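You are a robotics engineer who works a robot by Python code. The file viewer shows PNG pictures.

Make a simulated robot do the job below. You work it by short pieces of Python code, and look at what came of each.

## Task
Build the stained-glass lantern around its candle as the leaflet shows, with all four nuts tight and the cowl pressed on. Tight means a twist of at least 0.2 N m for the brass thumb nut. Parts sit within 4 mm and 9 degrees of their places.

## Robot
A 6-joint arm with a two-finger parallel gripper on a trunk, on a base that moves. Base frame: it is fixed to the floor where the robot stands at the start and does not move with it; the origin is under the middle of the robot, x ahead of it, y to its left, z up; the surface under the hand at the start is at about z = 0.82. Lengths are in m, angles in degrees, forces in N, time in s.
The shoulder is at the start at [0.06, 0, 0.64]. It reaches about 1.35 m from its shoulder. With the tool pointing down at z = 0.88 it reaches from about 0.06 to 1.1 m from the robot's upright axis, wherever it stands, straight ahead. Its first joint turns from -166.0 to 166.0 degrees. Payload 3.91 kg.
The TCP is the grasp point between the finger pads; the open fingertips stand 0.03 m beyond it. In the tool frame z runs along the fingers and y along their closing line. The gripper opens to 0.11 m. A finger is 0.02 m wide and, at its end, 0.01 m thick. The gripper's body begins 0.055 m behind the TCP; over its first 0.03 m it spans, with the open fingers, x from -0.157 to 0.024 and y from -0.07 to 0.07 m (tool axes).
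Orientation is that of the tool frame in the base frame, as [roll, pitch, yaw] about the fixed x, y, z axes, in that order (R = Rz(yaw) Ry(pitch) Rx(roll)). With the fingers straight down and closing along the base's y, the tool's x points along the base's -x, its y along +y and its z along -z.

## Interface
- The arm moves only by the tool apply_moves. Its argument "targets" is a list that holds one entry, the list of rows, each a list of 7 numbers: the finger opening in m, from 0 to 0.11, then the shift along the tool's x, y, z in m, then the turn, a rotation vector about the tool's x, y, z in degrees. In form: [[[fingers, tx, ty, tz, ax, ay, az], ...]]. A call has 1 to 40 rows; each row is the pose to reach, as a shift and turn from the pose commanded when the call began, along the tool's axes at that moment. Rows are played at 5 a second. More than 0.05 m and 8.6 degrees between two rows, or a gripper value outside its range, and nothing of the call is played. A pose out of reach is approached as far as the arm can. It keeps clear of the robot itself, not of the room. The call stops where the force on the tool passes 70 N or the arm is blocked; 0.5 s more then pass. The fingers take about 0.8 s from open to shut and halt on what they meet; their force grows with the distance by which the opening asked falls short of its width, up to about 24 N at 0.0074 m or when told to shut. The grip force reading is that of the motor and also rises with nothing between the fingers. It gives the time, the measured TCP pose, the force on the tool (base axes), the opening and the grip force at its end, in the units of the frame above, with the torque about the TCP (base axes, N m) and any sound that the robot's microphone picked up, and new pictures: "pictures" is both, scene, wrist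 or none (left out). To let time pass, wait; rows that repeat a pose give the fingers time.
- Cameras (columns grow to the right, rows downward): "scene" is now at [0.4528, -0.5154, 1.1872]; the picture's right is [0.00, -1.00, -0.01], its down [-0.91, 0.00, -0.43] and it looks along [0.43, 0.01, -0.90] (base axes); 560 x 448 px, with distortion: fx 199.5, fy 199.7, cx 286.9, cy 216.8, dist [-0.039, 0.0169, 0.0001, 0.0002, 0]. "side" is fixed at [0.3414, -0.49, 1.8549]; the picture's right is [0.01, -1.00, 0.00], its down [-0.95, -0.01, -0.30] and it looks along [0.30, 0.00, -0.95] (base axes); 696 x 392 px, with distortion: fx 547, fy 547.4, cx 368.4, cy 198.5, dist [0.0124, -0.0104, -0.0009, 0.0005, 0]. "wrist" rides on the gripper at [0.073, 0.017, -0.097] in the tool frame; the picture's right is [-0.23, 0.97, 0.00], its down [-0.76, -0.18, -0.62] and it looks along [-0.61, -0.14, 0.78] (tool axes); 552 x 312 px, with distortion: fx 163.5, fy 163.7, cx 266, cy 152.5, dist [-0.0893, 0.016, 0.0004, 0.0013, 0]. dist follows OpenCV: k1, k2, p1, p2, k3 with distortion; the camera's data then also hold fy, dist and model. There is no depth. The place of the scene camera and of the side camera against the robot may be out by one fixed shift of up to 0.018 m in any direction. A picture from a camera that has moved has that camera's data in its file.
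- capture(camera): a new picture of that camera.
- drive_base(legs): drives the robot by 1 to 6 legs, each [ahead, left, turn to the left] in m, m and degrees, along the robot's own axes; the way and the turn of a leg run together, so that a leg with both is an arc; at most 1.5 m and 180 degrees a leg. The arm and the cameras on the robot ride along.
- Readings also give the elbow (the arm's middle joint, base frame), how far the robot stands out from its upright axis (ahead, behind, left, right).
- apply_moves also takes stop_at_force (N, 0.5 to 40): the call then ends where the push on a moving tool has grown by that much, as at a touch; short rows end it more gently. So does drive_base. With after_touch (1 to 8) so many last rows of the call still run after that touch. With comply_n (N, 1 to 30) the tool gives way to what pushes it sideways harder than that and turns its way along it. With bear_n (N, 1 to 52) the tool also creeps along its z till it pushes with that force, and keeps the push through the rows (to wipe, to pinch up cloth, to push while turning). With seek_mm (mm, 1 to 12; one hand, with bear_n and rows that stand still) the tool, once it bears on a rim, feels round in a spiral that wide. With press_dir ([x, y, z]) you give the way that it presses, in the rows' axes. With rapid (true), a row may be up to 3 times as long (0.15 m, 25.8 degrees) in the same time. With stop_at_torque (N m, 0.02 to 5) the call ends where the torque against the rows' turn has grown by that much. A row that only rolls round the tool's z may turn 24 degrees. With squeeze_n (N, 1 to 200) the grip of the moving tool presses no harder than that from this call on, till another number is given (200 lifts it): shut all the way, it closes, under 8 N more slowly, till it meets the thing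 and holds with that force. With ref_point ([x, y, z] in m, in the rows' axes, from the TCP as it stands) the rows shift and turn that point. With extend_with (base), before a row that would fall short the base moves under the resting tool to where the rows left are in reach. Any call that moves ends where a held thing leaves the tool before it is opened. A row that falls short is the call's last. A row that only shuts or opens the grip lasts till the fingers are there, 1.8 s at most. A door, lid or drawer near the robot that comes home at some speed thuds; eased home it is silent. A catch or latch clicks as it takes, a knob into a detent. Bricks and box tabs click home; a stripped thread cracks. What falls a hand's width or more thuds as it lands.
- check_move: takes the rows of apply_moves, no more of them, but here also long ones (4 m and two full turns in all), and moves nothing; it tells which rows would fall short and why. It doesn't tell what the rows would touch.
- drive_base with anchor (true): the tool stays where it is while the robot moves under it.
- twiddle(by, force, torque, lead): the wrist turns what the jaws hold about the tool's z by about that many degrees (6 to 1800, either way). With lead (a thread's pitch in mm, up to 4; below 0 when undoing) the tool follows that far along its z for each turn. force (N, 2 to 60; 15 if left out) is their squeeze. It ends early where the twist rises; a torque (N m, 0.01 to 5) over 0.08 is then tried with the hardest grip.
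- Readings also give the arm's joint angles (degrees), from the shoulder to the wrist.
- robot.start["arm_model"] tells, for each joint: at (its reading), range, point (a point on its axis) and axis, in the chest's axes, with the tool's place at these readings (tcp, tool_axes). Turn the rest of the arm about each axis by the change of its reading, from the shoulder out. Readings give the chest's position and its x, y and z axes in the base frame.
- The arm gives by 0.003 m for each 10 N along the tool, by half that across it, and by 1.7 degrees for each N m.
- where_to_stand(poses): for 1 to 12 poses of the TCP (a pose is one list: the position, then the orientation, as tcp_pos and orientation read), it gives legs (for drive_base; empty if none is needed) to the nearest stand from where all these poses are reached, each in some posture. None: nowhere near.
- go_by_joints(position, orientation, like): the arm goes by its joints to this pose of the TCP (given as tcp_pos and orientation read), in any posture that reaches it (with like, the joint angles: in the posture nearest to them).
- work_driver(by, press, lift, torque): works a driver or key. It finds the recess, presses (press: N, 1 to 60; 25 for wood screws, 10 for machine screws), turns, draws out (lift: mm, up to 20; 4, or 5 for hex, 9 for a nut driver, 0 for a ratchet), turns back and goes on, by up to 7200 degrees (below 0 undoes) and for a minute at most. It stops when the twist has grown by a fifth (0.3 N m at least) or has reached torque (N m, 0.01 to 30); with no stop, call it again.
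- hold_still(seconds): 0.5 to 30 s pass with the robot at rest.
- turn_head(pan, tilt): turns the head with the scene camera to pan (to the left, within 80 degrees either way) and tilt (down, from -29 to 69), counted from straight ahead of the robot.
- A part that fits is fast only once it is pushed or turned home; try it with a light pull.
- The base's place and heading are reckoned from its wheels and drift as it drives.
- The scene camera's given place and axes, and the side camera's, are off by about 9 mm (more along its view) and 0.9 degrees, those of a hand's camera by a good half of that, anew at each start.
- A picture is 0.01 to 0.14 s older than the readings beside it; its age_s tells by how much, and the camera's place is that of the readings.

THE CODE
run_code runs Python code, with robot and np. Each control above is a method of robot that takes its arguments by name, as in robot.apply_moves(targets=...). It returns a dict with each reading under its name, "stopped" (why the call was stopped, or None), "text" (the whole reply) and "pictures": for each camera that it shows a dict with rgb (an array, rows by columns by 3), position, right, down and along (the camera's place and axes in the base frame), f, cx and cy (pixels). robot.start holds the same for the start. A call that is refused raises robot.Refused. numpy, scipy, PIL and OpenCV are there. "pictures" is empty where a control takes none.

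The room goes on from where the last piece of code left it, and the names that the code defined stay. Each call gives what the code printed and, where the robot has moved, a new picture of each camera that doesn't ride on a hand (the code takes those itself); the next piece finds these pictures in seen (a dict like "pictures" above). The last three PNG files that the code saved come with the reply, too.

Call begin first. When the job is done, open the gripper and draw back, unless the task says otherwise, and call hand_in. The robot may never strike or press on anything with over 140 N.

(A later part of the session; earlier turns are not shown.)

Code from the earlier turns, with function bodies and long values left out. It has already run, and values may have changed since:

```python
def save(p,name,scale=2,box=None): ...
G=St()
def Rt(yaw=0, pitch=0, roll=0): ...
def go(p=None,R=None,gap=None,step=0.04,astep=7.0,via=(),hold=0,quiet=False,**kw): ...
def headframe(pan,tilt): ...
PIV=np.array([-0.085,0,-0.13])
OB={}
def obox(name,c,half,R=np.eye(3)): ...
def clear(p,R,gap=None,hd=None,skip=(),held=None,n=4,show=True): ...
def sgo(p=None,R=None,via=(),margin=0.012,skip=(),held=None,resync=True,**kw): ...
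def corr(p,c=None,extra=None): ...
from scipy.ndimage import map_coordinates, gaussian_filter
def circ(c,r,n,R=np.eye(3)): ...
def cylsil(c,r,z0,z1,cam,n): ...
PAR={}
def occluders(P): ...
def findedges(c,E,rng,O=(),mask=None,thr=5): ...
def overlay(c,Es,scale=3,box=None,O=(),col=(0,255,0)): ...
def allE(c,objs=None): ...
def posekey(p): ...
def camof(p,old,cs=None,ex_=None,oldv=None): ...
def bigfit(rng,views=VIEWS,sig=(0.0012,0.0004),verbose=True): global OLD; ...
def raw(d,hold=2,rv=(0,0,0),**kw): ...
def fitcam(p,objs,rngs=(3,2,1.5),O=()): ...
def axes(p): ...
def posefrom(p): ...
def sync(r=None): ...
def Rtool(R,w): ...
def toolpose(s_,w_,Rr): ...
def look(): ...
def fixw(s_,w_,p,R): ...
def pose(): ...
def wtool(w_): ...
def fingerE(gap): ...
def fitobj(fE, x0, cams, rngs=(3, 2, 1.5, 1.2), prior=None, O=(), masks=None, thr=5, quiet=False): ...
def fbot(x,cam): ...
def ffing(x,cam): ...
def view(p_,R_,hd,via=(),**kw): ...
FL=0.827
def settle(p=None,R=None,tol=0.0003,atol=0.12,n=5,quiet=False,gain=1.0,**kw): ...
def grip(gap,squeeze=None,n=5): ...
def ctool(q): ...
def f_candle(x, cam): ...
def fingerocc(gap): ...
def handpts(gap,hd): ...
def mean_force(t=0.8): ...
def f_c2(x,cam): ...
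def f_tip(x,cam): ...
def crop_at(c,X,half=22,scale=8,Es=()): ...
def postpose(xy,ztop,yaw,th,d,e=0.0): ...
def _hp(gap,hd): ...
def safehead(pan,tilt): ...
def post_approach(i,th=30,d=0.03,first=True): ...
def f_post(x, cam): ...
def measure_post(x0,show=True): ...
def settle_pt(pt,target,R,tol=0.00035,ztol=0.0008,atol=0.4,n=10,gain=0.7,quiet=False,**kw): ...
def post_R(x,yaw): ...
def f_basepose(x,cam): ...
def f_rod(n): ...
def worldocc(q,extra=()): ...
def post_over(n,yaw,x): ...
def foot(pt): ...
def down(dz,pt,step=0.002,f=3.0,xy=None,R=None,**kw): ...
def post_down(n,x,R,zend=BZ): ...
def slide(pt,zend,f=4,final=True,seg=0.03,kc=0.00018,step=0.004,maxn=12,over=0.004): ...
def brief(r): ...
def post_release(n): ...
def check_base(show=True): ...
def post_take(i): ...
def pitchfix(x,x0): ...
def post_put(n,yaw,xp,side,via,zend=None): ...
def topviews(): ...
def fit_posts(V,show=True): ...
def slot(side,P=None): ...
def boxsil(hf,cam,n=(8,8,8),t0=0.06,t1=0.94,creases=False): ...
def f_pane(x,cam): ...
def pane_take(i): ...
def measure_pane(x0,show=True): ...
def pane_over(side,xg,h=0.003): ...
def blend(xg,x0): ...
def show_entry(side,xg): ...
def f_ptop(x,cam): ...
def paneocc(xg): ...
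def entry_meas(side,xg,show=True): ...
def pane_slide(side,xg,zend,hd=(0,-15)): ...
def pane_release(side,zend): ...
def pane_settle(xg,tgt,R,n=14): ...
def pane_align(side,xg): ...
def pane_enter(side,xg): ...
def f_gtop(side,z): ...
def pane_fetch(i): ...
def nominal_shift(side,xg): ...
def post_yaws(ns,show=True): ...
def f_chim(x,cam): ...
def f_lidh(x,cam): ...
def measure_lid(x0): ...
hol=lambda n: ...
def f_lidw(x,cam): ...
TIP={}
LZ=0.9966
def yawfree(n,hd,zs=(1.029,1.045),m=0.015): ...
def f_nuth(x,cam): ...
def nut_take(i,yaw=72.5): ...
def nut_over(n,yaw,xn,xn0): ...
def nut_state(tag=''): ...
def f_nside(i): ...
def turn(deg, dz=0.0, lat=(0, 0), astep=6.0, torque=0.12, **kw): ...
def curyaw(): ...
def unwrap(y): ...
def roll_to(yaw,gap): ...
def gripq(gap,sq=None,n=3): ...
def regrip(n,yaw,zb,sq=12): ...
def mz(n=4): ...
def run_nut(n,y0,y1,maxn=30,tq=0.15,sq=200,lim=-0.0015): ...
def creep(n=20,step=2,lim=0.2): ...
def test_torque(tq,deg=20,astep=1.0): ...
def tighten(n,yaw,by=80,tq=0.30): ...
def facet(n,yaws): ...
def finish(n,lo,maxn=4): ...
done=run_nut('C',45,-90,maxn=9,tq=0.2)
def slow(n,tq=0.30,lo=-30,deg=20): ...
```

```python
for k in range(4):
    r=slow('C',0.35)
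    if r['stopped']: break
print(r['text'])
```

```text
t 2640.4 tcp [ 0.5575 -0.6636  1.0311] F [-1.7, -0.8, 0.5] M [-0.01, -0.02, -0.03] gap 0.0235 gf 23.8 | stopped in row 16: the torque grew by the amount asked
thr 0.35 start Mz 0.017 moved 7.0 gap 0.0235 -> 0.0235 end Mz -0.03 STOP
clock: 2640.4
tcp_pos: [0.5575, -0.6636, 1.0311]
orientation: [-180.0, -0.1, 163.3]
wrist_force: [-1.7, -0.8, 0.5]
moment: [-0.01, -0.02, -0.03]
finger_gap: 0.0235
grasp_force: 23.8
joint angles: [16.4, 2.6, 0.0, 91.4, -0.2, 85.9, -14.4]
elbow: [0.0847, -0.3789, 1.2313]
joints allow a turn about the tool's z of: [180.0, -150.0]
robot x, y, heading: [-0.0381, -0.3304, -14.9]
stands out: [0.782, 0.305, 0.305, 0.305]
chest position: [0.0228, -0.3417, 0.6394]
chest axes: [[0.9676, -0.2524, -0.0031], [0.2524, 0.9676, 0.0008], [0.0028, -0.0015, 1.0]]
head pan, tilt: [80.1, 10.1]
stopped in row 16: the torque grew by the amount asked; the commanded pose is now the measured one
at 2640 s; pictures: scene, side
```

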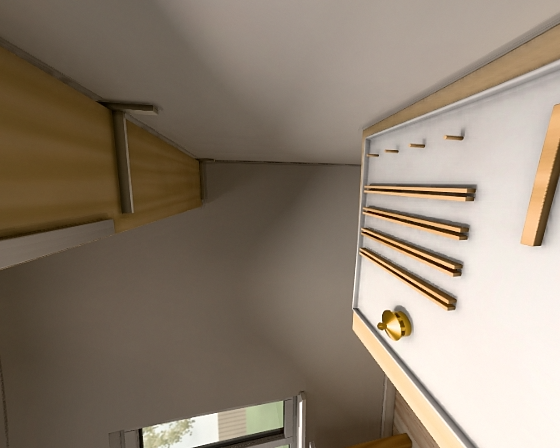

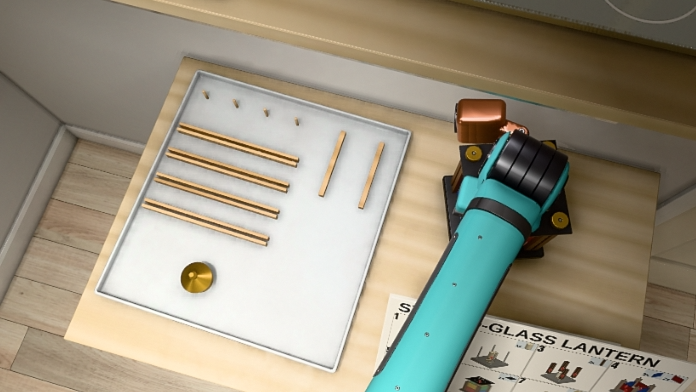

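```python
obox('nutC',[*TIP['C'],LZ+0.0068],[0.0125,0.0125,0.0068])
def leave():
    gripq(0.036,None,4); sync(); go(G.p+[0,0,0.025],step=0.006,quiet=True); sgo([G.p[0],G.p[1],1.09],quiet=True,margin=0.006)
def visit(n,yaw):
    sgo([*TIP[n],1.09],Rt(yaw),quiet=True); sgo([*TIP[n],1.055],quiet=True,margin=0.006)
    G.last=robot.hold_still(seconds=0.7); s_,w_=look(); c=corr(w_); c['blur']=gaussian_filter(c['rgb'].astype(float),(0.5,0.5,0))
    fE=lambda x,cam: circ([x[0],x[1],1.0104],x[2],36)
    x,_=fitobj(fE,[*TIP[n],0.0125],[c],prior=[0.002,0.002,0.0005],rngs=(2,1.5,1.2)); print(n,'shift mm',((x[:2]-TIP[n])*1000).round(2))
    im=crop_at(c,np.array([[*TIP[n],LZ+0.01]]),half=24,scale=10,Es=[fE(x,None)])
    if np.abs(x[:2]-TIP[n]).max()<0.0015: TIP[n]=TIP[n]+0.7*(x[:2]-TIP[n])
    G.n=n; sync(); go([*TIP[n],LZ+0.0338],step=0.004,quiet=True,stop_at_force=4)
    return im
leave(); im=visit('D',60); save(im,'l1.png',1)
fa=facet('D',[60,49,38,27])
```

```text
n [36] med 0.14 x [ 0.5646 -0.7827  0.0123] sd [0.0001 0.0001 0.0001]
D shift mm [ 0.17 -0.04]
[[59.9502, 0.0253, 0.04], [48.8925, 0.0259, 0.0], [38.2657, 0.0253, -0.02], [26.9, 0.0238, 0.02]] flat at 26.8 (mod 45) res mm 0.05 off -0.0007
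at 2678 s; pictures: scene, side, l1.png
```

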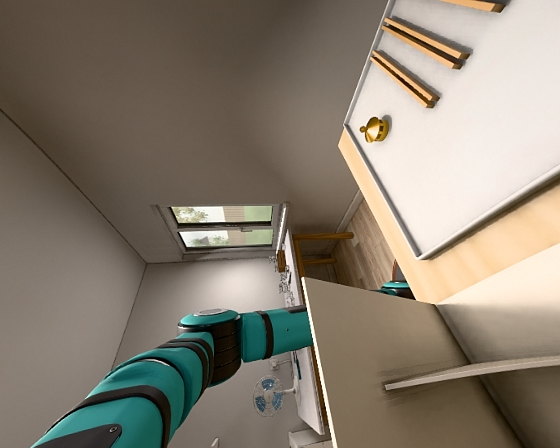

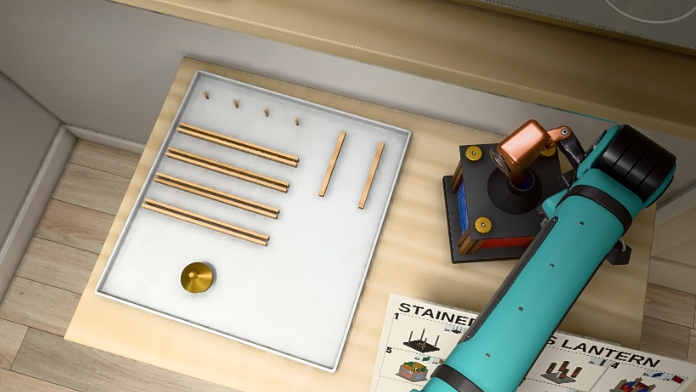

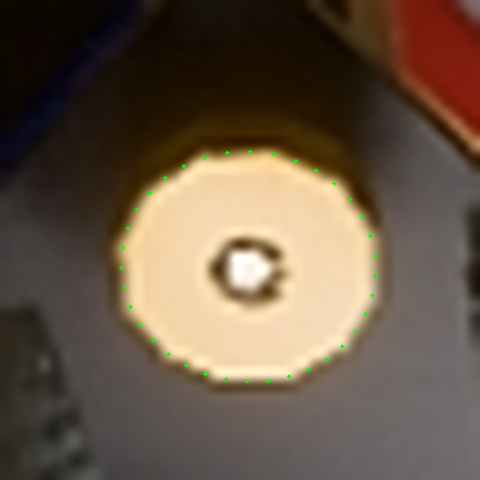

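```python
for k in range(3):
    r=slow('D',0.35,lo=15)
    if r['stopped']: break
leave(); im=visit('A',103)
fa=facet('A',[103,92,81])
roll_to(fa%45+90,0.035)
for k in range(3):
    r=slow('A',0.35,lo=70)
    if r['stopped']: break
```

```text
t 2689.4 tcp [ 0.5651 -0.7845  1.0302] F [-1.9, 0.4, 0.6] M [0.0, 0.01, 0.01] gap 0.0235 gf 23.6 | stopped in row 16: the torque grew by the amount asked
thr 0.35 start Mz -0.017 moved 7.0 gap 0.0234 -> 0.0235 end Mz 0.01 STOP
n [36] med 0.08 x [ 0.6766 -0.6554  0.0122] sd [0.0001 0.0001 0.0001]
A shift mm [ 0.1  -0.25]
[[103.0675, 0.0236, 0.03], [91.9912, 0.0252, 0.05], [81.2109, 0.0261, -0.02]] flat at 13.0 (mod 45) res mm 0.21 off -0.0007
thr 0.35 start Mz 0.067 moved 19.3 gap 0.0233 -> 0.0232 end Mz 0.26 no stop
thr 0.35 start Mz 0.090 moved 19.7 gap 0.0235 -> 0.025 end Mz 0.11 no stop
thr 0.35 start Mz 0.013 moved 20.0 gap 0.0247 -> 0.0236 end Mz -0.02 no stop
at 2769 s; pictures: scene, side
```

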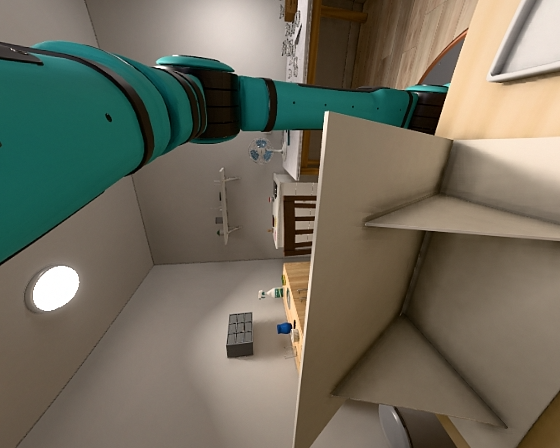

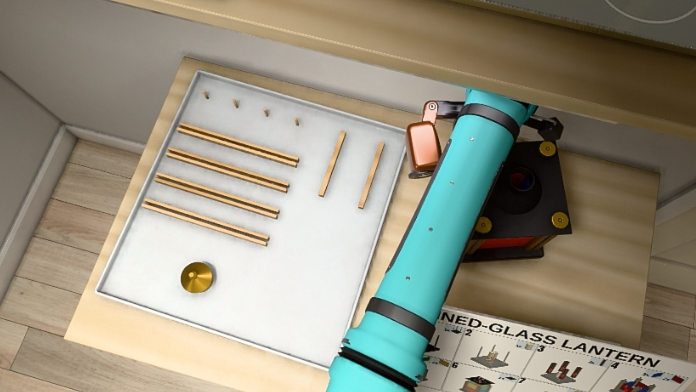

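```python
print(G.last['text'])
fa=facet('A',[103,92,81])
roll_to(fa%45+90 if fa%45<30 else fa%45+45,0.035)
r=slow('A',0.27,lo=70,deg=8); print(r['text'])
```

```text
clock: 2768.7
tcp_pos: [0.6768, -0.6543, 1.0296]
orientation: [179.9, -0.1, -91.2]
wrist_force: [0.3, 0.1, -0.8]
moment: [0.01, -0.03, -0.02]
finger_gap: 0.0236
grasp_force: 24.0
joint angles: [11.0, 12.5, 0.0, 79.2, -0.2, 88.1, -114.5]
elbow: [0.1802, -0.4149, 1.2096]
joints allow a turn about the tool's z of: [280.0, -50.0]
robot x, y, heading: [-0.0381, -0.3304, -14.9]
stands out: [0.833, 0.305, 0.305, 0.305]
chest position: [0.0249, -0.3424, 0.6385]
chest axes: [[0.9676, -0.2524, -0.0042], [0.2524, 0.9676, 0.0006], [0.0039, -0.0016, 1.0]]
head pan, tilt: [80.1, 10.1]
[[102.8223, 0.0254, 0.0], [92.0751, 0.0248, -0.04], [81.3783, 0.0242, 0.07]] flat at 39.8 (mod 45) res mm 0.10 off -0.0009
t 2795.1 tcp [ 0.6769 -0.6546  1.0297] F [1.5, -0.8, 0.8] M [-0.01, 0.01, 0.02] gap 0.0235 gf 23.9 | stopped in row 3: the torque grew by the amount asked
thr 0.27 start Mz 0.037 moved 0.7 gap 0.0235 -> 0.0235 end Mz 0.02 STOP
clock: 2795.1
tcp_pos: [0.6769, -0.6546, 1.0297]
orientation: [-179.8, 0.0, -95.9]
wrist_force: [1.5, -0.8, 0.8]
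moment: [-0.01, 0.01, 0.02]
finger_gap: 0.0235
grasp_force: 23.9
joint angles: [11.1, 12.4, 0.0, 79.3, 0.1, 87.9, -109.8]
elbow: [0.1762, -0.4135, 1.2079]
joints allow a turn about the tool's z of: [280.0, -60.0]
robot x, y, heading: [-0.0381, -0.3304, -14.9]
stands out: [0.832, 0.305, 0.305, 0.305]
chest position: [0.0248, -0.3424, 0.6385]
chest axes: [[0.9676, -0.2525, -0.0041], [0.2525, 0.9676, 0.0006], [0.0038, -0.0016, 1.0]]
head pan, tilt: [80.1, 10.1]
stopped in row 3: the torque grew by the amount asked; the commanded pose is now the measured one
at 2795 s; pictures: scene, side
```

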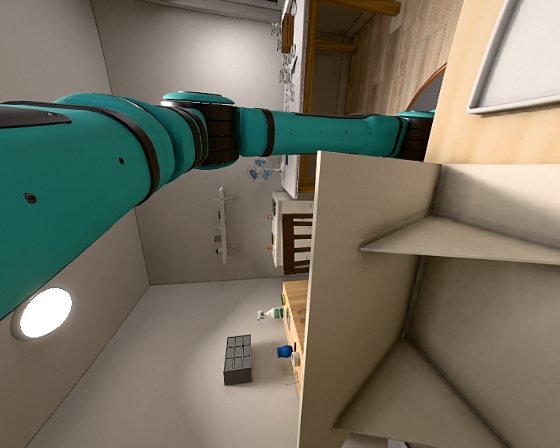

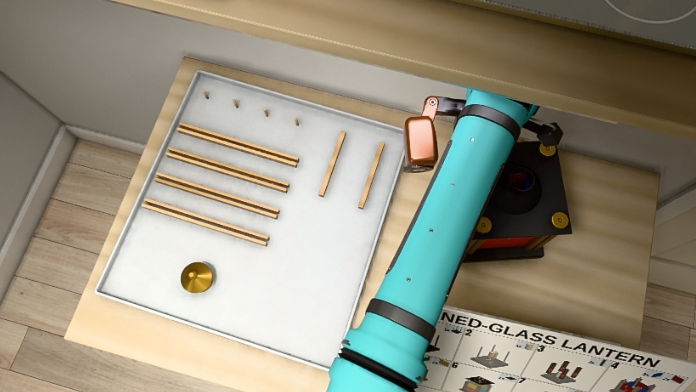

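```python
leave(); im=visit('B',93)
fa=facet('B',[93,82,71])
roll_to((fa-65)%45+65,0.035)
r=slow('B',0.33,lo=65,deg=18); print(r['text'])
```

```text
n [36] med 0.12 x [ 0.6841 -0.7752  0.0122] sd [0.0001 0.0001 0.0001]
B shift mm [-0.57 -0.31]
[[93.0578, 0.0236, 0.03], [81.8928, 0.0251, 0.06], [71.2081, 0.0257, -0.05]] flat at 3.0 (mod 45) res mm 0.04 off -0.0009
t 2836.8 tcp [ 0.685  -0.7745  1.0302] F [-0.4, 0.5, 2.3] M [-0.04, -0.01, 0.0] gap 0.0234 gf 24.8 | stopped in row 11: the torque grew by the amount asked
thr 0.33 start Mz 0.023 moved 4.1 gap 0.0234 -> 0.0234 end Mz 0.0 STOP
clock: 2836.8
tcp_pos: [0.685, -0.7745, 1.0302]
orientation: [179.8, 0.0, -91.3]
wrist_force: [-0.4, 0.5, 2.3]
moment: [-0.04, -0.01, 0.0]
finger_gap: 0.0234
grasp_force: 24.8
joint angles: [18.6, 19.5, 0.0, 69.4, -0.1, 91.0, -121.9]
elbow: [0.2245, -0.471, 1.1842]
joints allow a turn about the tool's z of: [290.0, -50.0]
robot x, y, heading: [-0.0381, -0.3304, -14.9]
stands out: [0.871, 0.305, 0.305, 0.354]
chest position: [0.0246, -0.3411, 0.6385]
chest axes: [[0.9676, -0.2523, -0.0043], [0.2523, 0.9677, 0.0011], [0.0038, -0.0022, 1.0]]
head pan, tilt: [80.1, 10.1]
stopped in row 11: the torque grew by the amount asked; the commanded pose is now the measured one
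at 2837 s; pictures: scene, side
```

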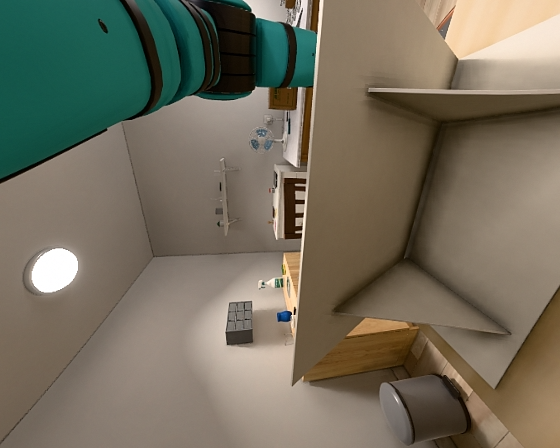

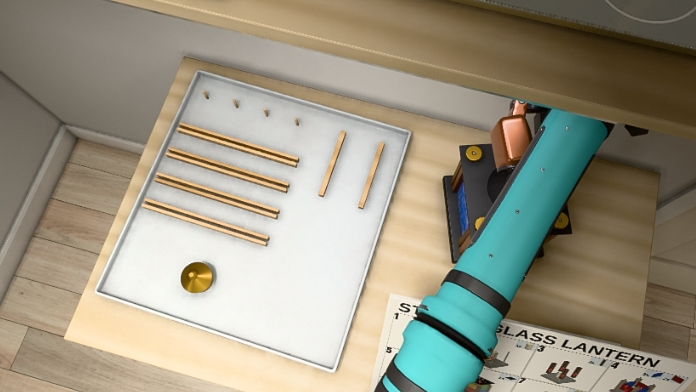

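```python
leave(); im=visit('D',20)
r=slow('D',0.29,lo=None,deg=8)
leave(); im=visit('C',-16.7)
r=slow('C',0.29,lo=None,deg=8)
leave()
print(TIP, np.mean([TIP[k] for k in TIP],0))
```

```text
n [35] med 0.13 x [ 0.565  -0.7829  0.0127] sd [0.0001 0.0001 0.0001]
D shift mm [ 0.39 -0.24]
t 2856.1 tcp [ 0.5648 -0.7825  1.031 ] F [-2.0, 0.4, 1.1] M [-0.04, 0.0, 0.03] gap 0.0236 gf 24.1 | stopped in row 7: the torque grew by the amount asked
thr 0.29 start Mz 0.053 moved 2.4 gap 0.0236 -> 0.0236 end Mz 0.03 STOP
n [36] med 0.14 x [ 0.5573 -0.6635  0.0125] sd [0.0001 0.0001 0.0001]
C shift mm [0.21 0.12]
t 2874.0 tcp [ 0.5567 -0.6646  1.0318] F [-0.9, 2.6, 1.5] M [0.06, -0.02, -0.03] gap 0.0234 gf 24.3 | stopped in row 4: the torque grew by the amount asked
thr 0.29 start Mz 0.037 moved 0.9 gap 0.0234 -> 0.0234 end Mz -0.03 STOP
{'A': array([ 0.6766, -0.6553]), 'B': array([ 0.6843, -0.7752]), 'C': array([ 0.5572, -0.6635]), 'D': array([ 0.5648, -0.7828])} [ 0.6207 -0.7192]
at 2877 s; pictures: scene, side
```

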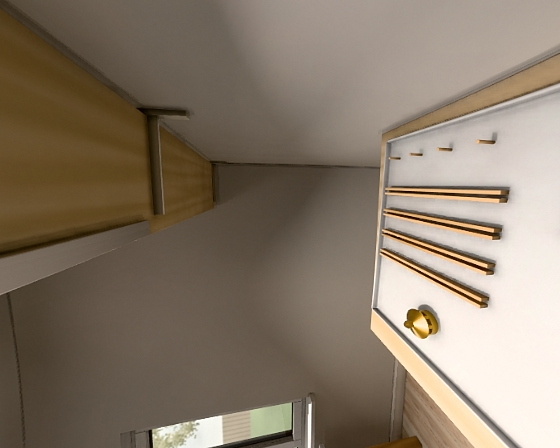

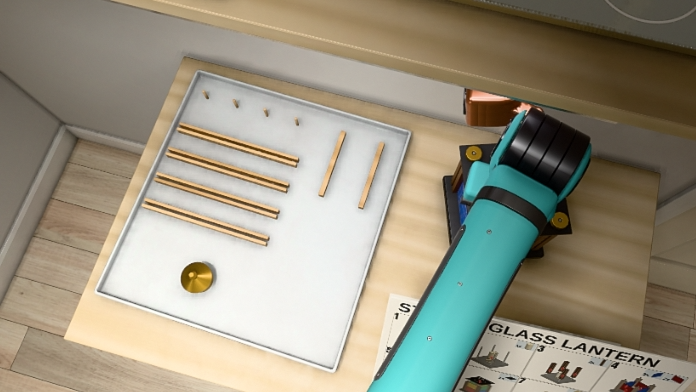

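```python
G.last=robot.hold_still(seconds=0.5); s_,w_=look(); cs=ctool(s_); print({k:np.round(cs[k],3) for k in ('position','right','down','along')})
print(OB['chim'],OB['cone'],OB['lid'])
print({k:round(v,4) for k,v in PAR.items() if k.startswith('c') or k.startswith('w')})
```

```text
{'position': array([-0.081,  0.133, -0.099]), 'right': array([-0.011, -0.18 ,  0.984]), 'down': array([ 0.988, -0.151, -0.017]), 'along': array([0.152, 0.972, 0.18 ])}
(array([ 0.6204, -0.7189,  1.0185]), array([0.02  , 0.02  , 0.0228]), array([[ 0.9979, -0.0641,  0.    ],
       [ 0.0641,  0.9979,  0.    ],
       [ 0.    ,  0.    ,  1.    ]])) (array([ 0.6204, -0.7189,  1.002 ]), array([0.033, 0.033, 0.006]), array([[ 0.9979, -0.0641,  0.    ],
       [ 0.0641,  0.9979,  0.    ],
       [ 0.    ,  0.    ,  1.    ]])) (array([ 0.6204, -0.7189,  0.994 ]), array([0.08 , 0.08 , 0.002]), array([[ 0.9979, -0.0641,  0.    ],
       [ 0.0641,  0.9979,  0.    ],
       [ 0.    ,  0.    ,  1.    ]]))
{'cro': np.float64(0.0171), 'cri': np.float64(0.0171), 'cz': np.float64(0.888), 'wx': np.float64(0.5011), 'wy': np.float64(-0.1769), 'wr': np.float64(0.028), 'wz': np.float64(0.8534)}
at 2878 s; pictures: scene, side
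```

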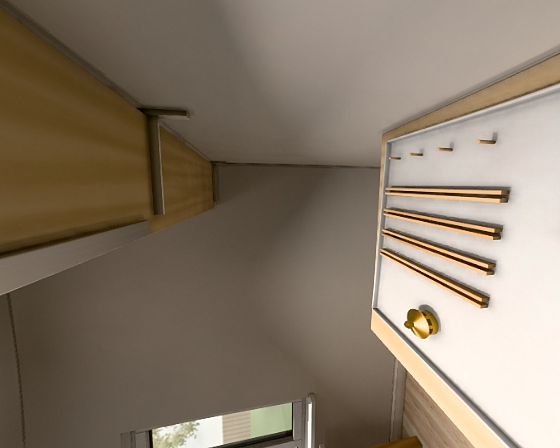

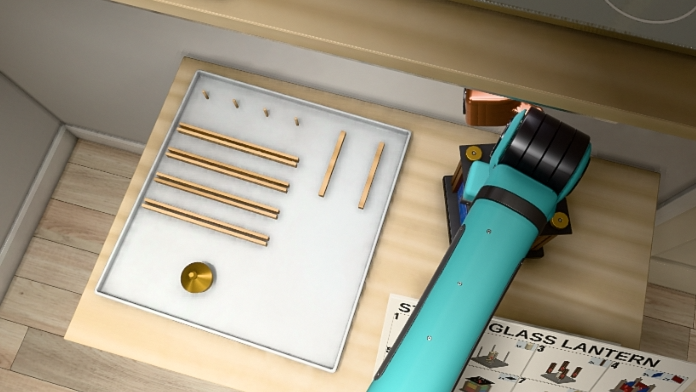

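```python
H=headframe(80.1,10.1); CO=H.T@(cs['position']-PIV); CA=H.T@np.stack([cs['right'],cs['down'],cs['along']],1); print(CO.round(4),CA.round(3))
def camtool(hd):
    H=headframe(*hd); return PIV+H@CO, H@CA
for hd in [(0,0),(0,-25),(0,45),(80,10),(80,-25)]:
    o,A=camtool(hd); print(hd,o.round(3),A[:,2].round(2))
```

```text
[ 0.1352 -0.0201  0.008 ] [[-0.01   0.024  1.   ]
 [-0.009  1.    -0.024]
 [ 1.     0.009  0.01 ]]
(0, 0) [-0.105 -0.008  0.005] [-0.02 -0.01  1.  ]
(0, -25) [-0.16  -0.008 -0.016] [-0.44 -0.01  0.9 ]
(0, 45) [-0.004 -0.008 -0.02 ] [ 0.69 -0.01  0.72]
(80, 10) [-0.081  0.133 -0.098] [0.15 0.97 0.18]
(80, -25) [-0.16   0.111 -0.102] [-0.44  0.88  0.17]
at 2878 s; pictures: none, as the robot has not moved
```

```python
WC=np.array([PAR['wx'],PAR['wy']]); hd=(45,0); o,A=camtool(hd); print(o.round(3),A[:,2].round(2))
cands=[]
for yaw in range(-180,140,15):
    R=Rt(yaw); a=R@A[:,2]; ah=a[:2]/np.linalg.norm(a[:2])
    cam=np.array([*(WC-0.105*ah),0.0]); p=cam-R@o; p[2]=0.876
    oo=clear(p,R,gap=0.036,hd=hd,show=False); cands.append((yaw,p.round(3),oo[:2]))
    print(yaw,p.round(3),oo[:2])
```

```text
[-0.105  0.09  -0.029] [-0.02  0.7   0.71]
-180 [0.61  0.018 0.876] [(0.024, 'fingers', 'table'), (0.0709, 'head', 'table')]
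-165 [0.556 0.04  0.876] [(0.024, 'fingers', 'table'), (0.0709, 'head', 'table')]
-150 [0.498 0.046 0.876] [(0.024, 'fingers', 'table'), (0.0709, 'head', 'table')]
-135 [0.44  0.038 0.876] [(0.024, 'fingers', 'table'), (0.0709, 'head', 'table')]
-120 [0.387 0.015 0.876] [(0.024, 'fingers', 'table'), (0.0709, 'head', 'table')]
-105 [ 0.341 -0.021  0.876] [(0.024, 'fingers', 'table'), (0.0709, 'head', 'table')]
-90 [ 0.306 -0.068  0.876] [(0.0268, 'fingers', 'table'), (0.0709, 'head', 'table')]
-75 [ 0.285 -0.122  0.876] [(0.0307, 'fingers', 'table'), (0.0709, 'head', 'table')]
-60 [ 0.278 -0.18   0.876] [(0.0275, 'fingers', 'table'), (0.0709, 'head', 'table')]
-45 [ 0.286 -0.238  0.876] [(0.024, 'fingers', 'table'), (0.0709, 'head', 'table')]
-30 [ 0.31  -0.291  0.876] [(0.024, 'fingers', 'table'), (0.0709, 'head', 'table')]
-15 [ 0.346 -0.337  0.876] [(0.024, 'fingers', 'table'), (0.0709, 'head', 'table')]
0 [ 0.392 -0.372  0.876] [(0.024, 'fingers', 'table'), (0.0521, 'body', 'easel')]
15 [ 0.447 -0.393  0.876] [(0.024, 'fingers', 'table'), (0.0418, 'wrist', 'easel')]
30 [ 0.504 -0.4    0.876] [(0.024, 'fingers', 'table'), (0.0544, 'wcam', 'easel')]
45 [ 0.562 -0.392  0.876] [(0.024, 'fingers', 'table'), (0.0709, 'head', 'table')]
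60 [ 0.616 -0.368  0.876] [(0.024, 'fingers', 'table'), (0.0709, 'head', 'table')]
75 [ 0.661 -0.332  0.876] [(0.024, 'fingers', 'table'), (0.0709, 'head', 'table')]
90 [ 0.696 -0.286  0.876] [(0.024, 'fingers', 'table'), (0.0709, 'head', 'table')]
105 [ 0.718 -0.231  0.876] [(0.024, 'fingers', 'table'), (0.0709, 'head', 'table')]
120 [ 0.724 -0.174  0.876] [(0.024, 'fingers', 'table'), (0.0709, 'head', 'table')]
135 [ 0.716 -0.116  0.876] [(0.024, 'fingers', 'table'), (0.0709, 'head', 'table')]
at 2878 s; pictures: none, as the robot has not moved
```

```python
print([(k,OB[k][0].round(3),OB[k][1].round(3)) for k in OB if k.startswith('strut') or k=='table'])
sgo((0.56,-0.40,1.09),Rt(-15),quiet=True); safehead(45,0)
VW=[]
def vpose(yaw,z,d=0.10):
    R=Rt(yaw); a=R@A[:,2]; ah=a[:2]/np.linalg.norm(a[:2]); p=np.array([*(WC-d*ah),0.0])-R@o; p[2]=z; return p,R
p,R=vpose(-15,0.89); sgo(p,R,via=[(np.array([0.40,-0.30,1.0]),R)],quiet=True); G.last=robot.hold_still(seconds=0.7); VW.append(look()[0])
p,R=vpose(-65,0.875); sgo(p,R,via=[(p+[0,0,0.03],R)],quiet=True); G.last=robot.hold_still(seconds=0.7); VW.append(look()[0])
ims=[]
for q in VW:
    c=corr(q); ims.append(np.rot90(crop_at(c,np.array([[*WC,0.853]]),half=80,scale=5,Es=[circ([*WC,0.8534],0.028,28),circ([*WC,FL],0.022,28)]),-1))
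save(np.hstack(ims),'l1.png',1)
```

```text
[('table', array([ 0.553, -0.492,  0.41 ]), array([0.305, 0.505, 0.412])), ('strut0', array([ 0.311, -0.702,  0.875]), array([0.02 , 0.14 , 0.055])), ('strut1', array([ 0.35 , -0.713,  0.91 ]), array([0.02, 0.14, 0.09])), ('strut2', array([ 0.389, -0.723,  0.88 ]), array([0.02, 0.14, 0.06])), ('strut3', array([ 0.43 , -0.734,  0.852]), array([0.023, 0.14 , 0.033]))]
at 2888 s; pictures: scene, side, l1.png
```

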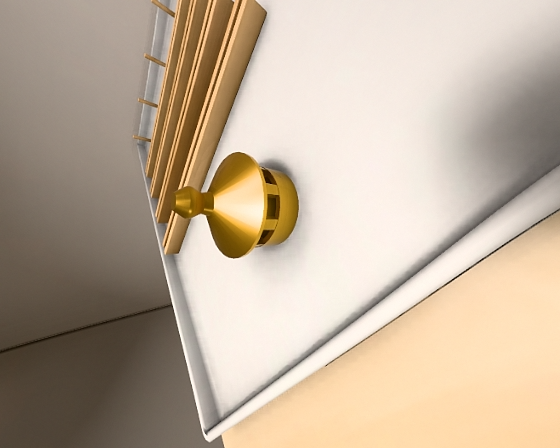

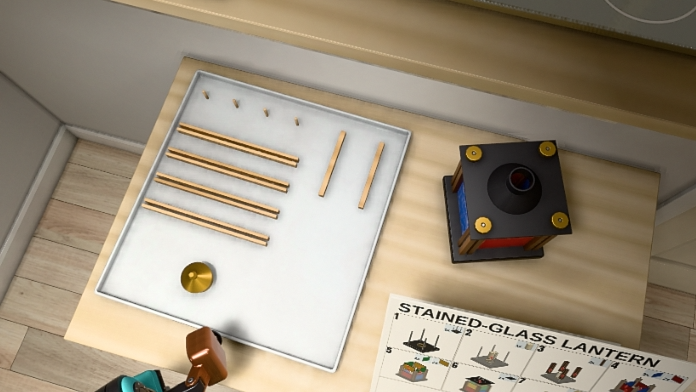

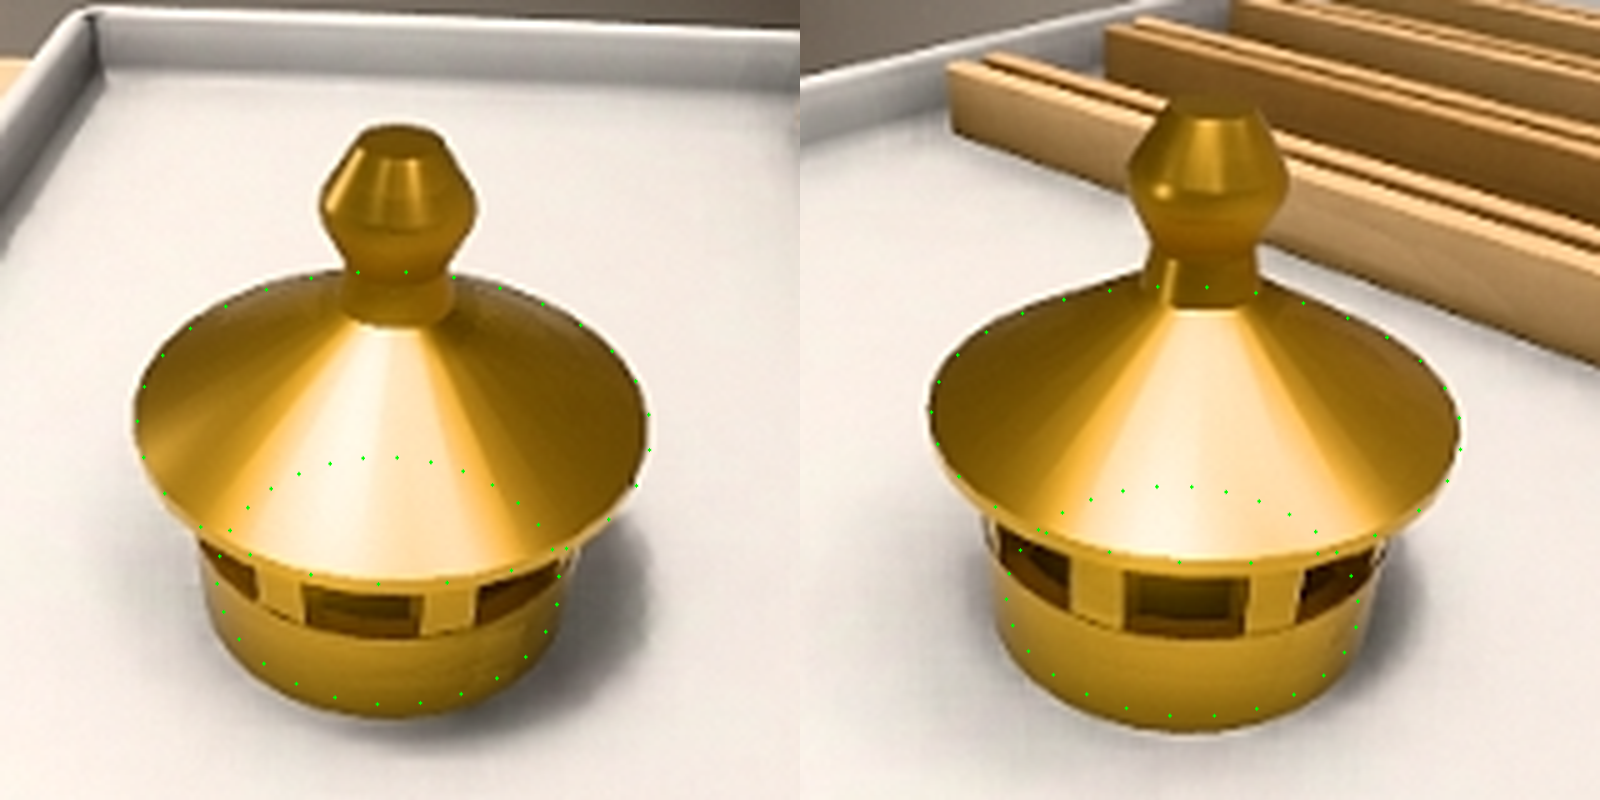

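```python
def nearhalf(E,c,cam,lim=0.0):
    d=cam[:2]-c; d=d/np.linalg.norm(d); v=E[:,:2]-c; bad=(v@d)/np.linalg.norm(v,axis=1)<lim; E=E.copy(); E[bad,2]+=10; return E
def f_cowl(x,cam):
    c=x[:2]
    return np.vstack([nearhalf(circ([*c,FL],x[2],40),c,cam,0.3),cylsil(c,x[2],FL+0.002,FL+0.010,cam,5),nearhalf(circ([*c,x[3]],x[2],40),c,cam,0.4),
       nearhalf(circ([*c,x[4]],x[5],40),c,cam,-0.5),circ([*c,x[6]],x[7],12),cylsil(c,x[9],x[8]-0.0005,x[8]+0.0005,cam,3)])
CV=[]
for q in VW:
    c=corr(q); c['blur']=gaussian_filter(c['rgb'].astype(float),(0.5,0.5,0)); CV.append(c)
xc,_=fitobj(f_cowl,[*WC,0.0238,0.841,0.8530,0.028,0.888,0.004,0.881,0.0075],CV,rngs=(3,2,1.5,1.2),prior=[.002]*10)
save(np.hstack([np.rot90(crop_at(c,np.array([[*WC,0.853]]),half=80,scale=5,Es=[f_cowl(xc,c['position'])]),-1) for c in CV]),'l1.png',1)
```

```text
n [67, 81] med 0.21 x [ 0.5007 -0.1767  0.0238  0.8407  0.854   0.028   0.888   0.003   0.881   0.0064] sd [0.0001 0.0001 0.0001 0.0001 0.0001 0.0001 0.0001 0.0002 0.002  0.0001]
at 2888 s; pictures: l1.png
```

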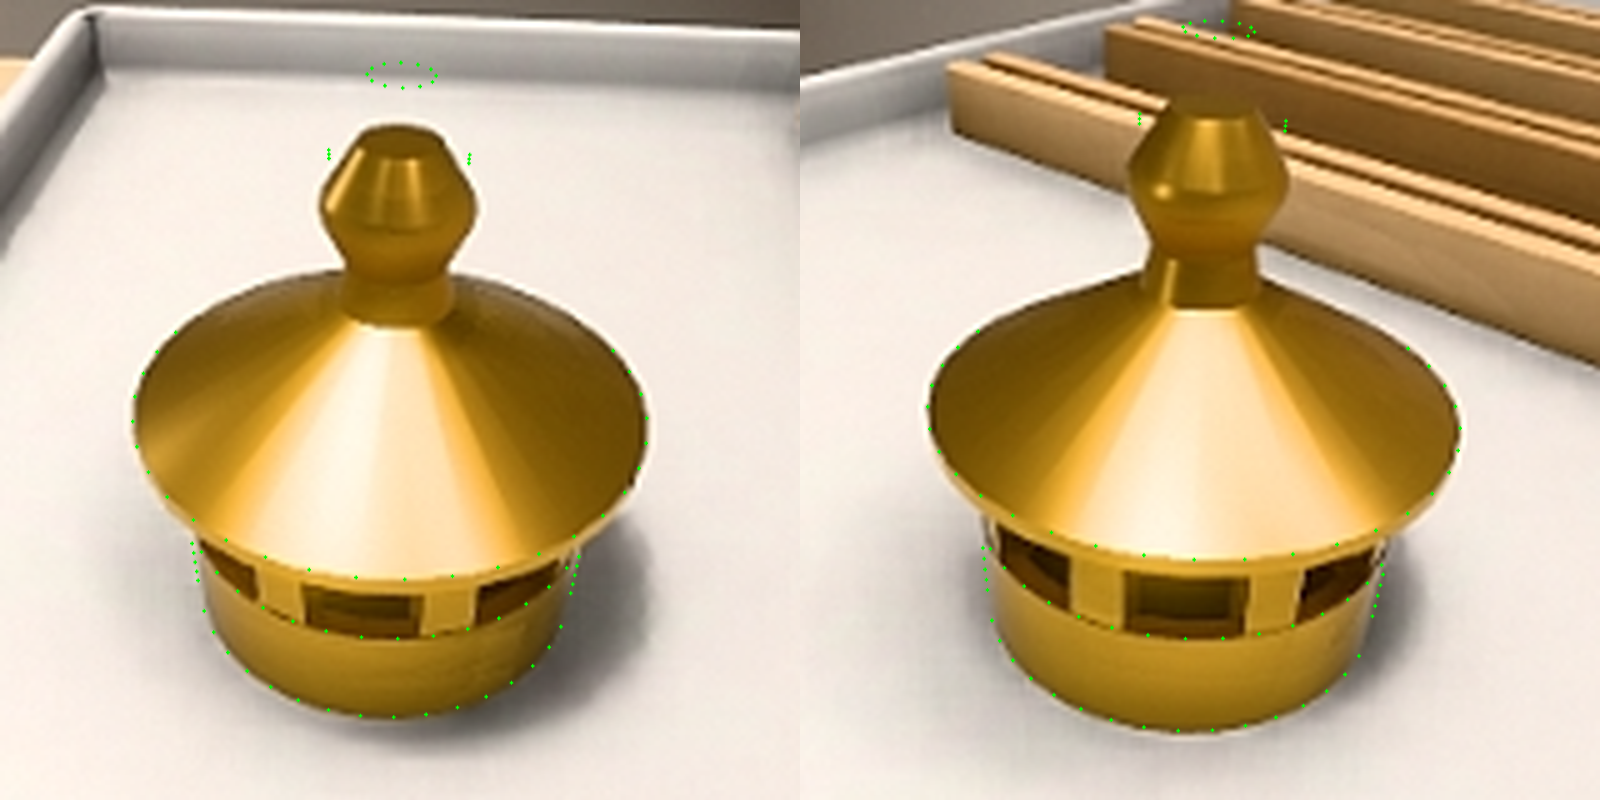

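```python
WC=xc[:2].copy(); obox('cowl',[*WC,0.855],[0.028,0.028,0.028])
CH=np.array([0.6204,-0.7192])
def vpose2(T,yaw,z,d=0.10,hd=(45,0)):
    o,A=camtool(hd); R=Rt(yaw); a=R@A[:,2]; ah=a[:2]/np.linalg.norm(a[:2]); p=np.array([*(T-d*ah),0.0])-R@o; p[2]=z; return p,R
for hd in ((45,0),(-45,0)):
    for yaw in range(-200,141,20):
        p,R=vpose2(CH,yaw,1.07,0.10,hd); oo=clear(p,R,gap=0.036,hd=hd,show=False)
        if oo[0][0]>0.015: print(hd,yaw,p.round(3),(p+R@camtool(hd)[0]).round(3),oo[:2])
```

```text
(45, 0) -180 [ 0.729 -0.529  1.07 ] [ 0.624 -0.619  1.099] [(0.0199, 'wcam', 'wall'), (0.0662, 'forearm', 'lamp')]
(45, 0) -160 [ 0.657 -0.504  1.07 ] [ 0.589 -0.624  1.099] [(0.0622, 'forearm', 'lamp'), (0.0629, 'wrist', 'lamp')]
(45, 0) -140 [ 0.581 -0.504  1.07 ] [ 0.559 -0.64   1.099] [(0.063, 'forearm', 'lamp'), (0.063, 'wrist', 'lamp')]
(45, 0) -120 [ 0.51 -0.53  1.07] [ 0.536 -0.666  1.099] [(0.0333, 'fingers', 'easel'), (0.0346, 'body', 'easel')]
(45, 0) -20 [ 0.453 -0.861  1.07 ] [ 0.583 -0.812  1.099] [(0.0646, 'body', 'easel'), (0.065, 'wcam', 'easel')]
(45, 0) 0 [ 0.512 -0.909  1.07 ] [ 0.617 -0.819  1.099] [(0.0901, 'head', 'switch'), (0.092, 'fingers', 'lid')]
(45, 0) 20 [ 0.583 -0.935  1.07 ] [ 0.651 -0.814  1.099] [(0.0404, 'head', 'switch'), (0.0513, 'head', 'wall')]
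(-45, 0) -60 [ 0.74  -0.525  1.07 ] [ 0.705 -0.666  1.11 ] [(0.0195, 'head', 'wall'), (0.0518, 'body', 'wall')]
(-45, 0) -40 [ 0.667 -0.495  1.07 ] [ 0.682 -0.64   1.11 ] [(0.0623, 'forearm', 'lamp'), (0.0638, 'wrist', 'lamp')]
(-45, 0) -20 [ 0.587 -0.493  1.07 ] [ 0.651 -0.624  1.11 ] [(0.0627, 'forearm', 'lamp'), (0.0627, 'wrist', 'lamp')]
(-45, 0) 0 [ 0.512 -0.518  1.07 ] [ 0.617 -0.619  1.11 ] [(0.0585, 'fingers', 'easel'), (0.0587, 'body', 'easel')]
(-45, 0) 100 [ 0.441 -0.861  1.07 ] [ 0.523 -0.74   1.11 ] [(0.0355, 'body', 'easel'), (0.0368, 'fingers', 'easel')]
(-45, 0) 120 [ 0.5   -0.914  1.07 ] [ 0.536 -0.772  1.11 ] [(0.0737, 'head', 'easel'), (0.0835, 'body', 'easel')]
(-45, 0) 140 [ 0.574 -0.943  1.07 ] [ 0.559 -0.798  1.11 ] [(0.0643, 'wcam', 'switch'), (0.076, 'upper', 'table')]
at 2888 s; pictures: none, as the robot has not moved
```

```python
sync(); sgo(G.p+[0,0,0.15],quiet=True); sgo((0.55,-0.33,1.06),Rt(-160),quiet=True)
VH=[]
def shot():
    G.last=robot.hold_still(seconds=0.7); q=look()[0]; c=corr(q); c['blur']=gaussian_filter(c['rgb'].astype(float),(0.5,0.5,0)); return c
p,R=vpose2(CH,-150,0.985,0.17); sgo(p,R,quiet=True); low1=shot()
p,R=vpose2(CH,-165,1.065,0.10); sgo(p,R,via=[(G.p+[0,0,0.08],G.R)],quiet=True); VH.append(shot())
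p,R=vpose2(CH,-125,1.075,0.10); sgo(p,R,quiet=True); VH.append(shot())
def f_ch(x,cam):
    c=x[:2]
    return np.vstack([circ([*c,x[2]],x[3],28),circ([*c,x[2]],x[4],28),cylsil(c,x[3],x[2]-0.016,x[2]-0.002,cam,6),nearhalf(circ([*c,x[5]],x[3],28),c,cam,0.3)])
xh0=[*CH,1.042,0.0198,0.0171,1.021]
save(np.hstack([np.rot90(crop_at(c,np.array([[*CH,1.03]]),half=70,scale=5,Es=[f_ch(np.array(xh0),c['position'])]),-1) for c in VH]),'l1.png',1)
save(np.ascontiguousarray(np.rot90(low1['rgb'],-1)),'l2.png',2.5)
```

```text
at 2900 s; pictures: scene, side, l1.png, l2.png
```

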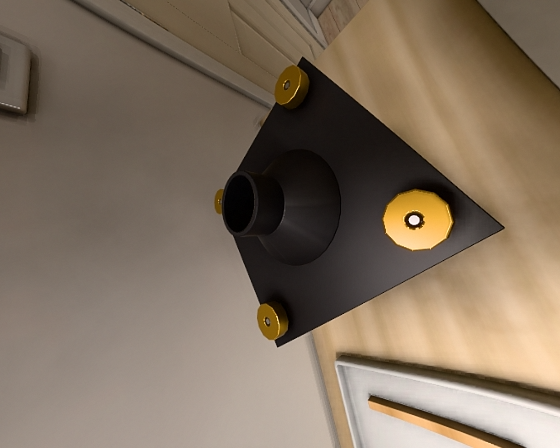

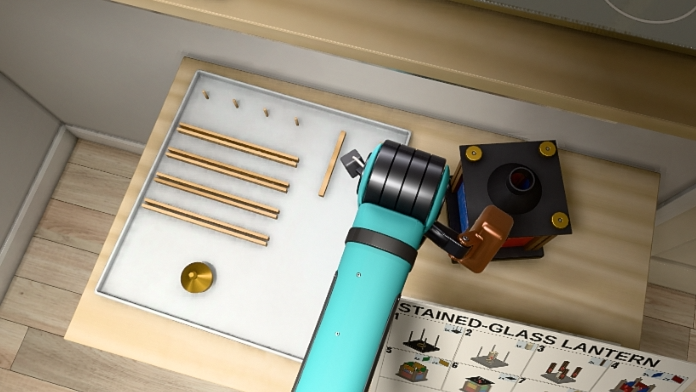

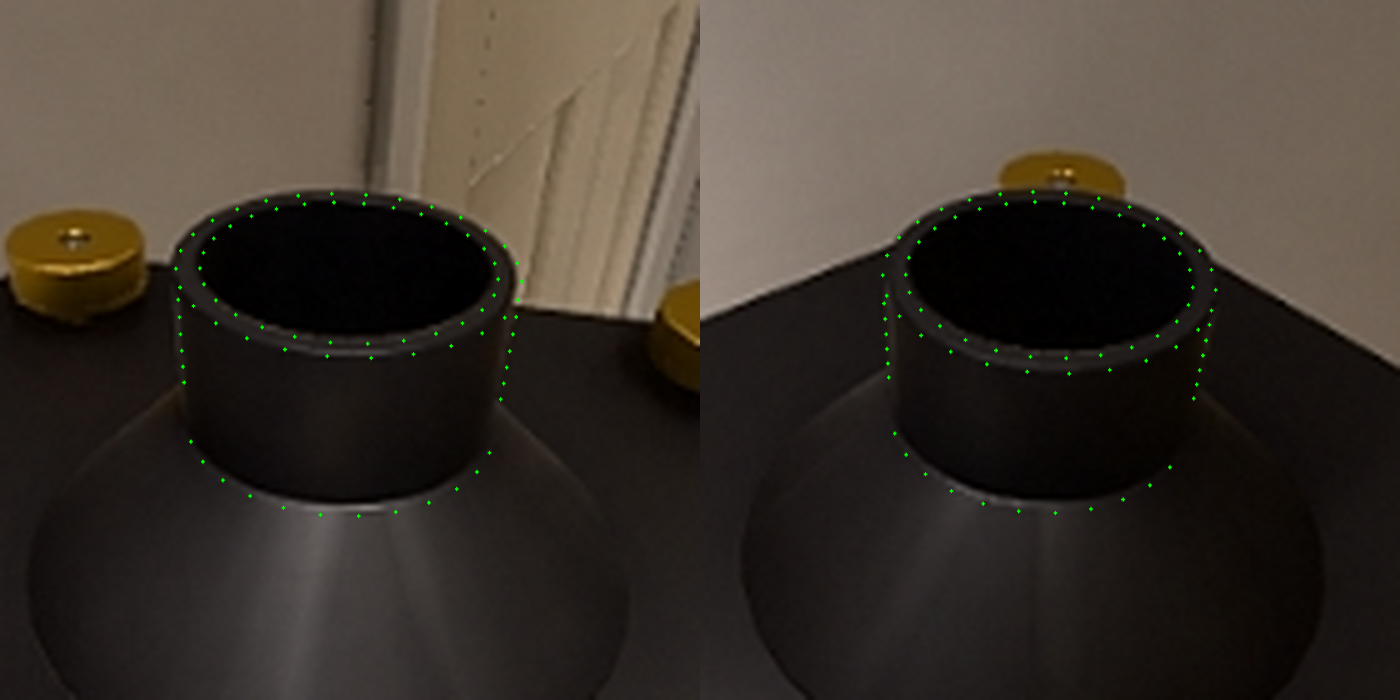

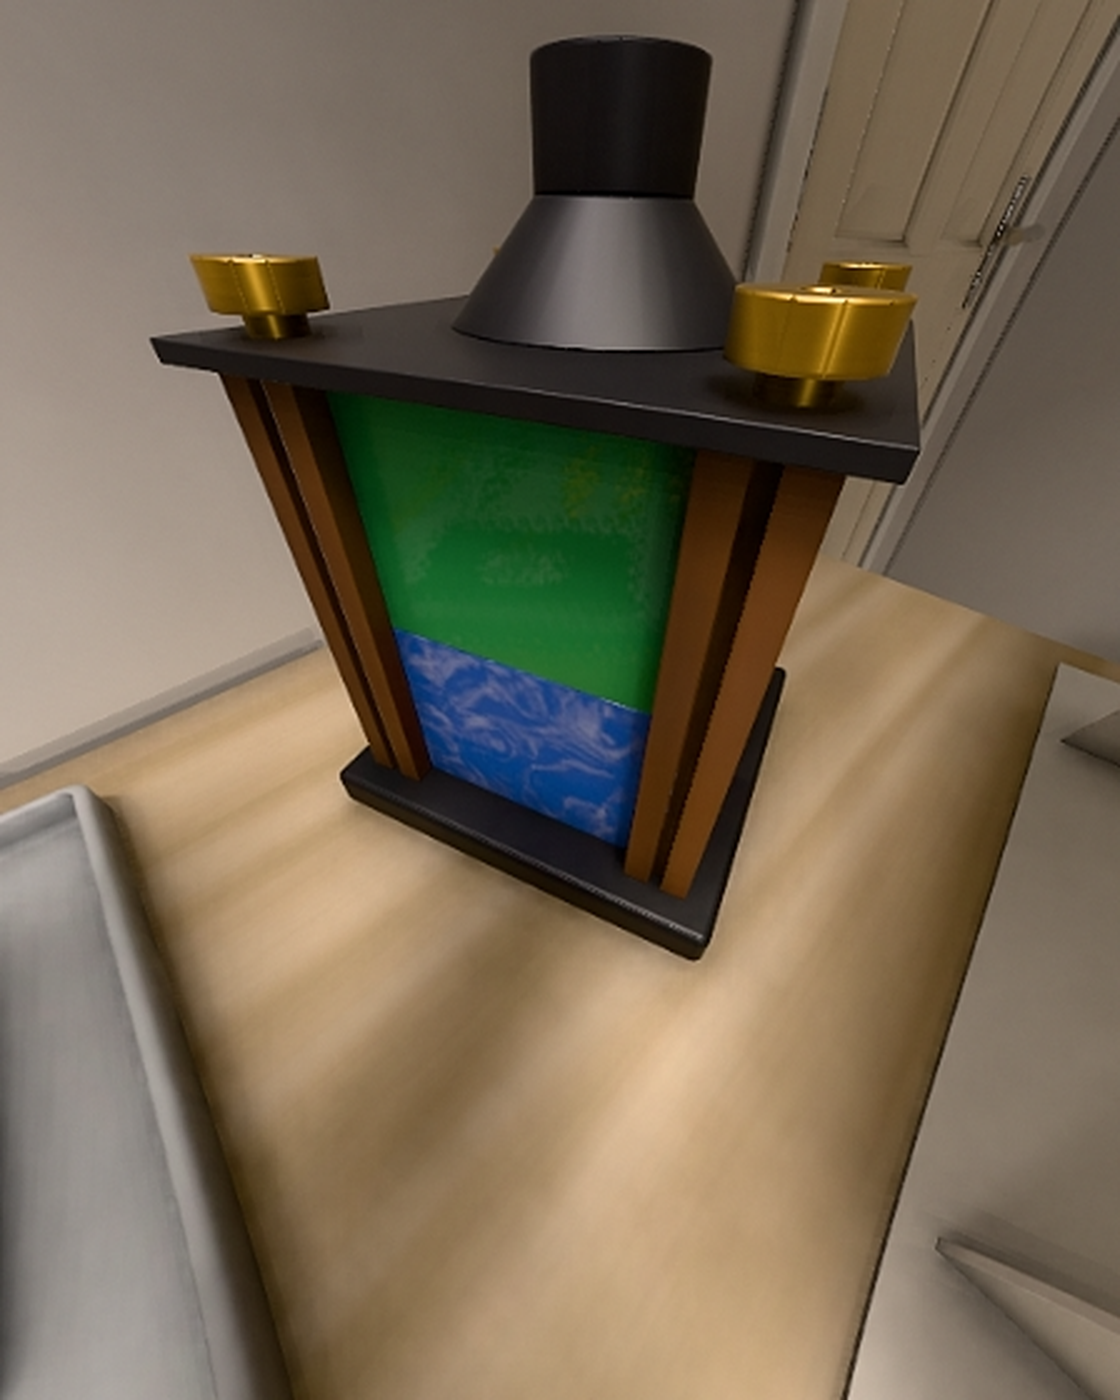

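```python
sgo((0.62,-0.56,1.10),Rt(-125),quiet=True); sgo((0.62,-0.58,1.11),Rt(-10),quiet=True)
p,R=vpose2(CH,-5,1.065,0.10); sgo(p,R,via=[(np.array([0.56,-0.72,1.115]),R),(np.array([0.54,-0.86,1.11]),R)],quiet=True); VH.append(shot())
xh,_=fitobj(f_ch,[*CH,1.0427,0.0195,0.017,1.022],VH+[low1],rngs=(2,1.5,1.2,1.0),prior=[.002]*6,thr=3)
save(np.hstack([np.rot90(crop_at(c,np.array([[*CH,1.03]]),half=50,scale=5,Es=[f_ch(xh,c['position'])]),-1) for c in VH]),'l1.png',1)
print(xh.round(5))
```

```text
n [78, 76, 61, 43] med 0.23 x [ 0.621  -0.7201  1.042   0.0198  0.017   1.0218] sd [0.     0.0001 0.     0.     0.0001 0.0001]
[ 0.621  -0.7201  1.042   0.0198  0.017   1.0218]
at 2909 s; pictures: scene, side, l1.png
```

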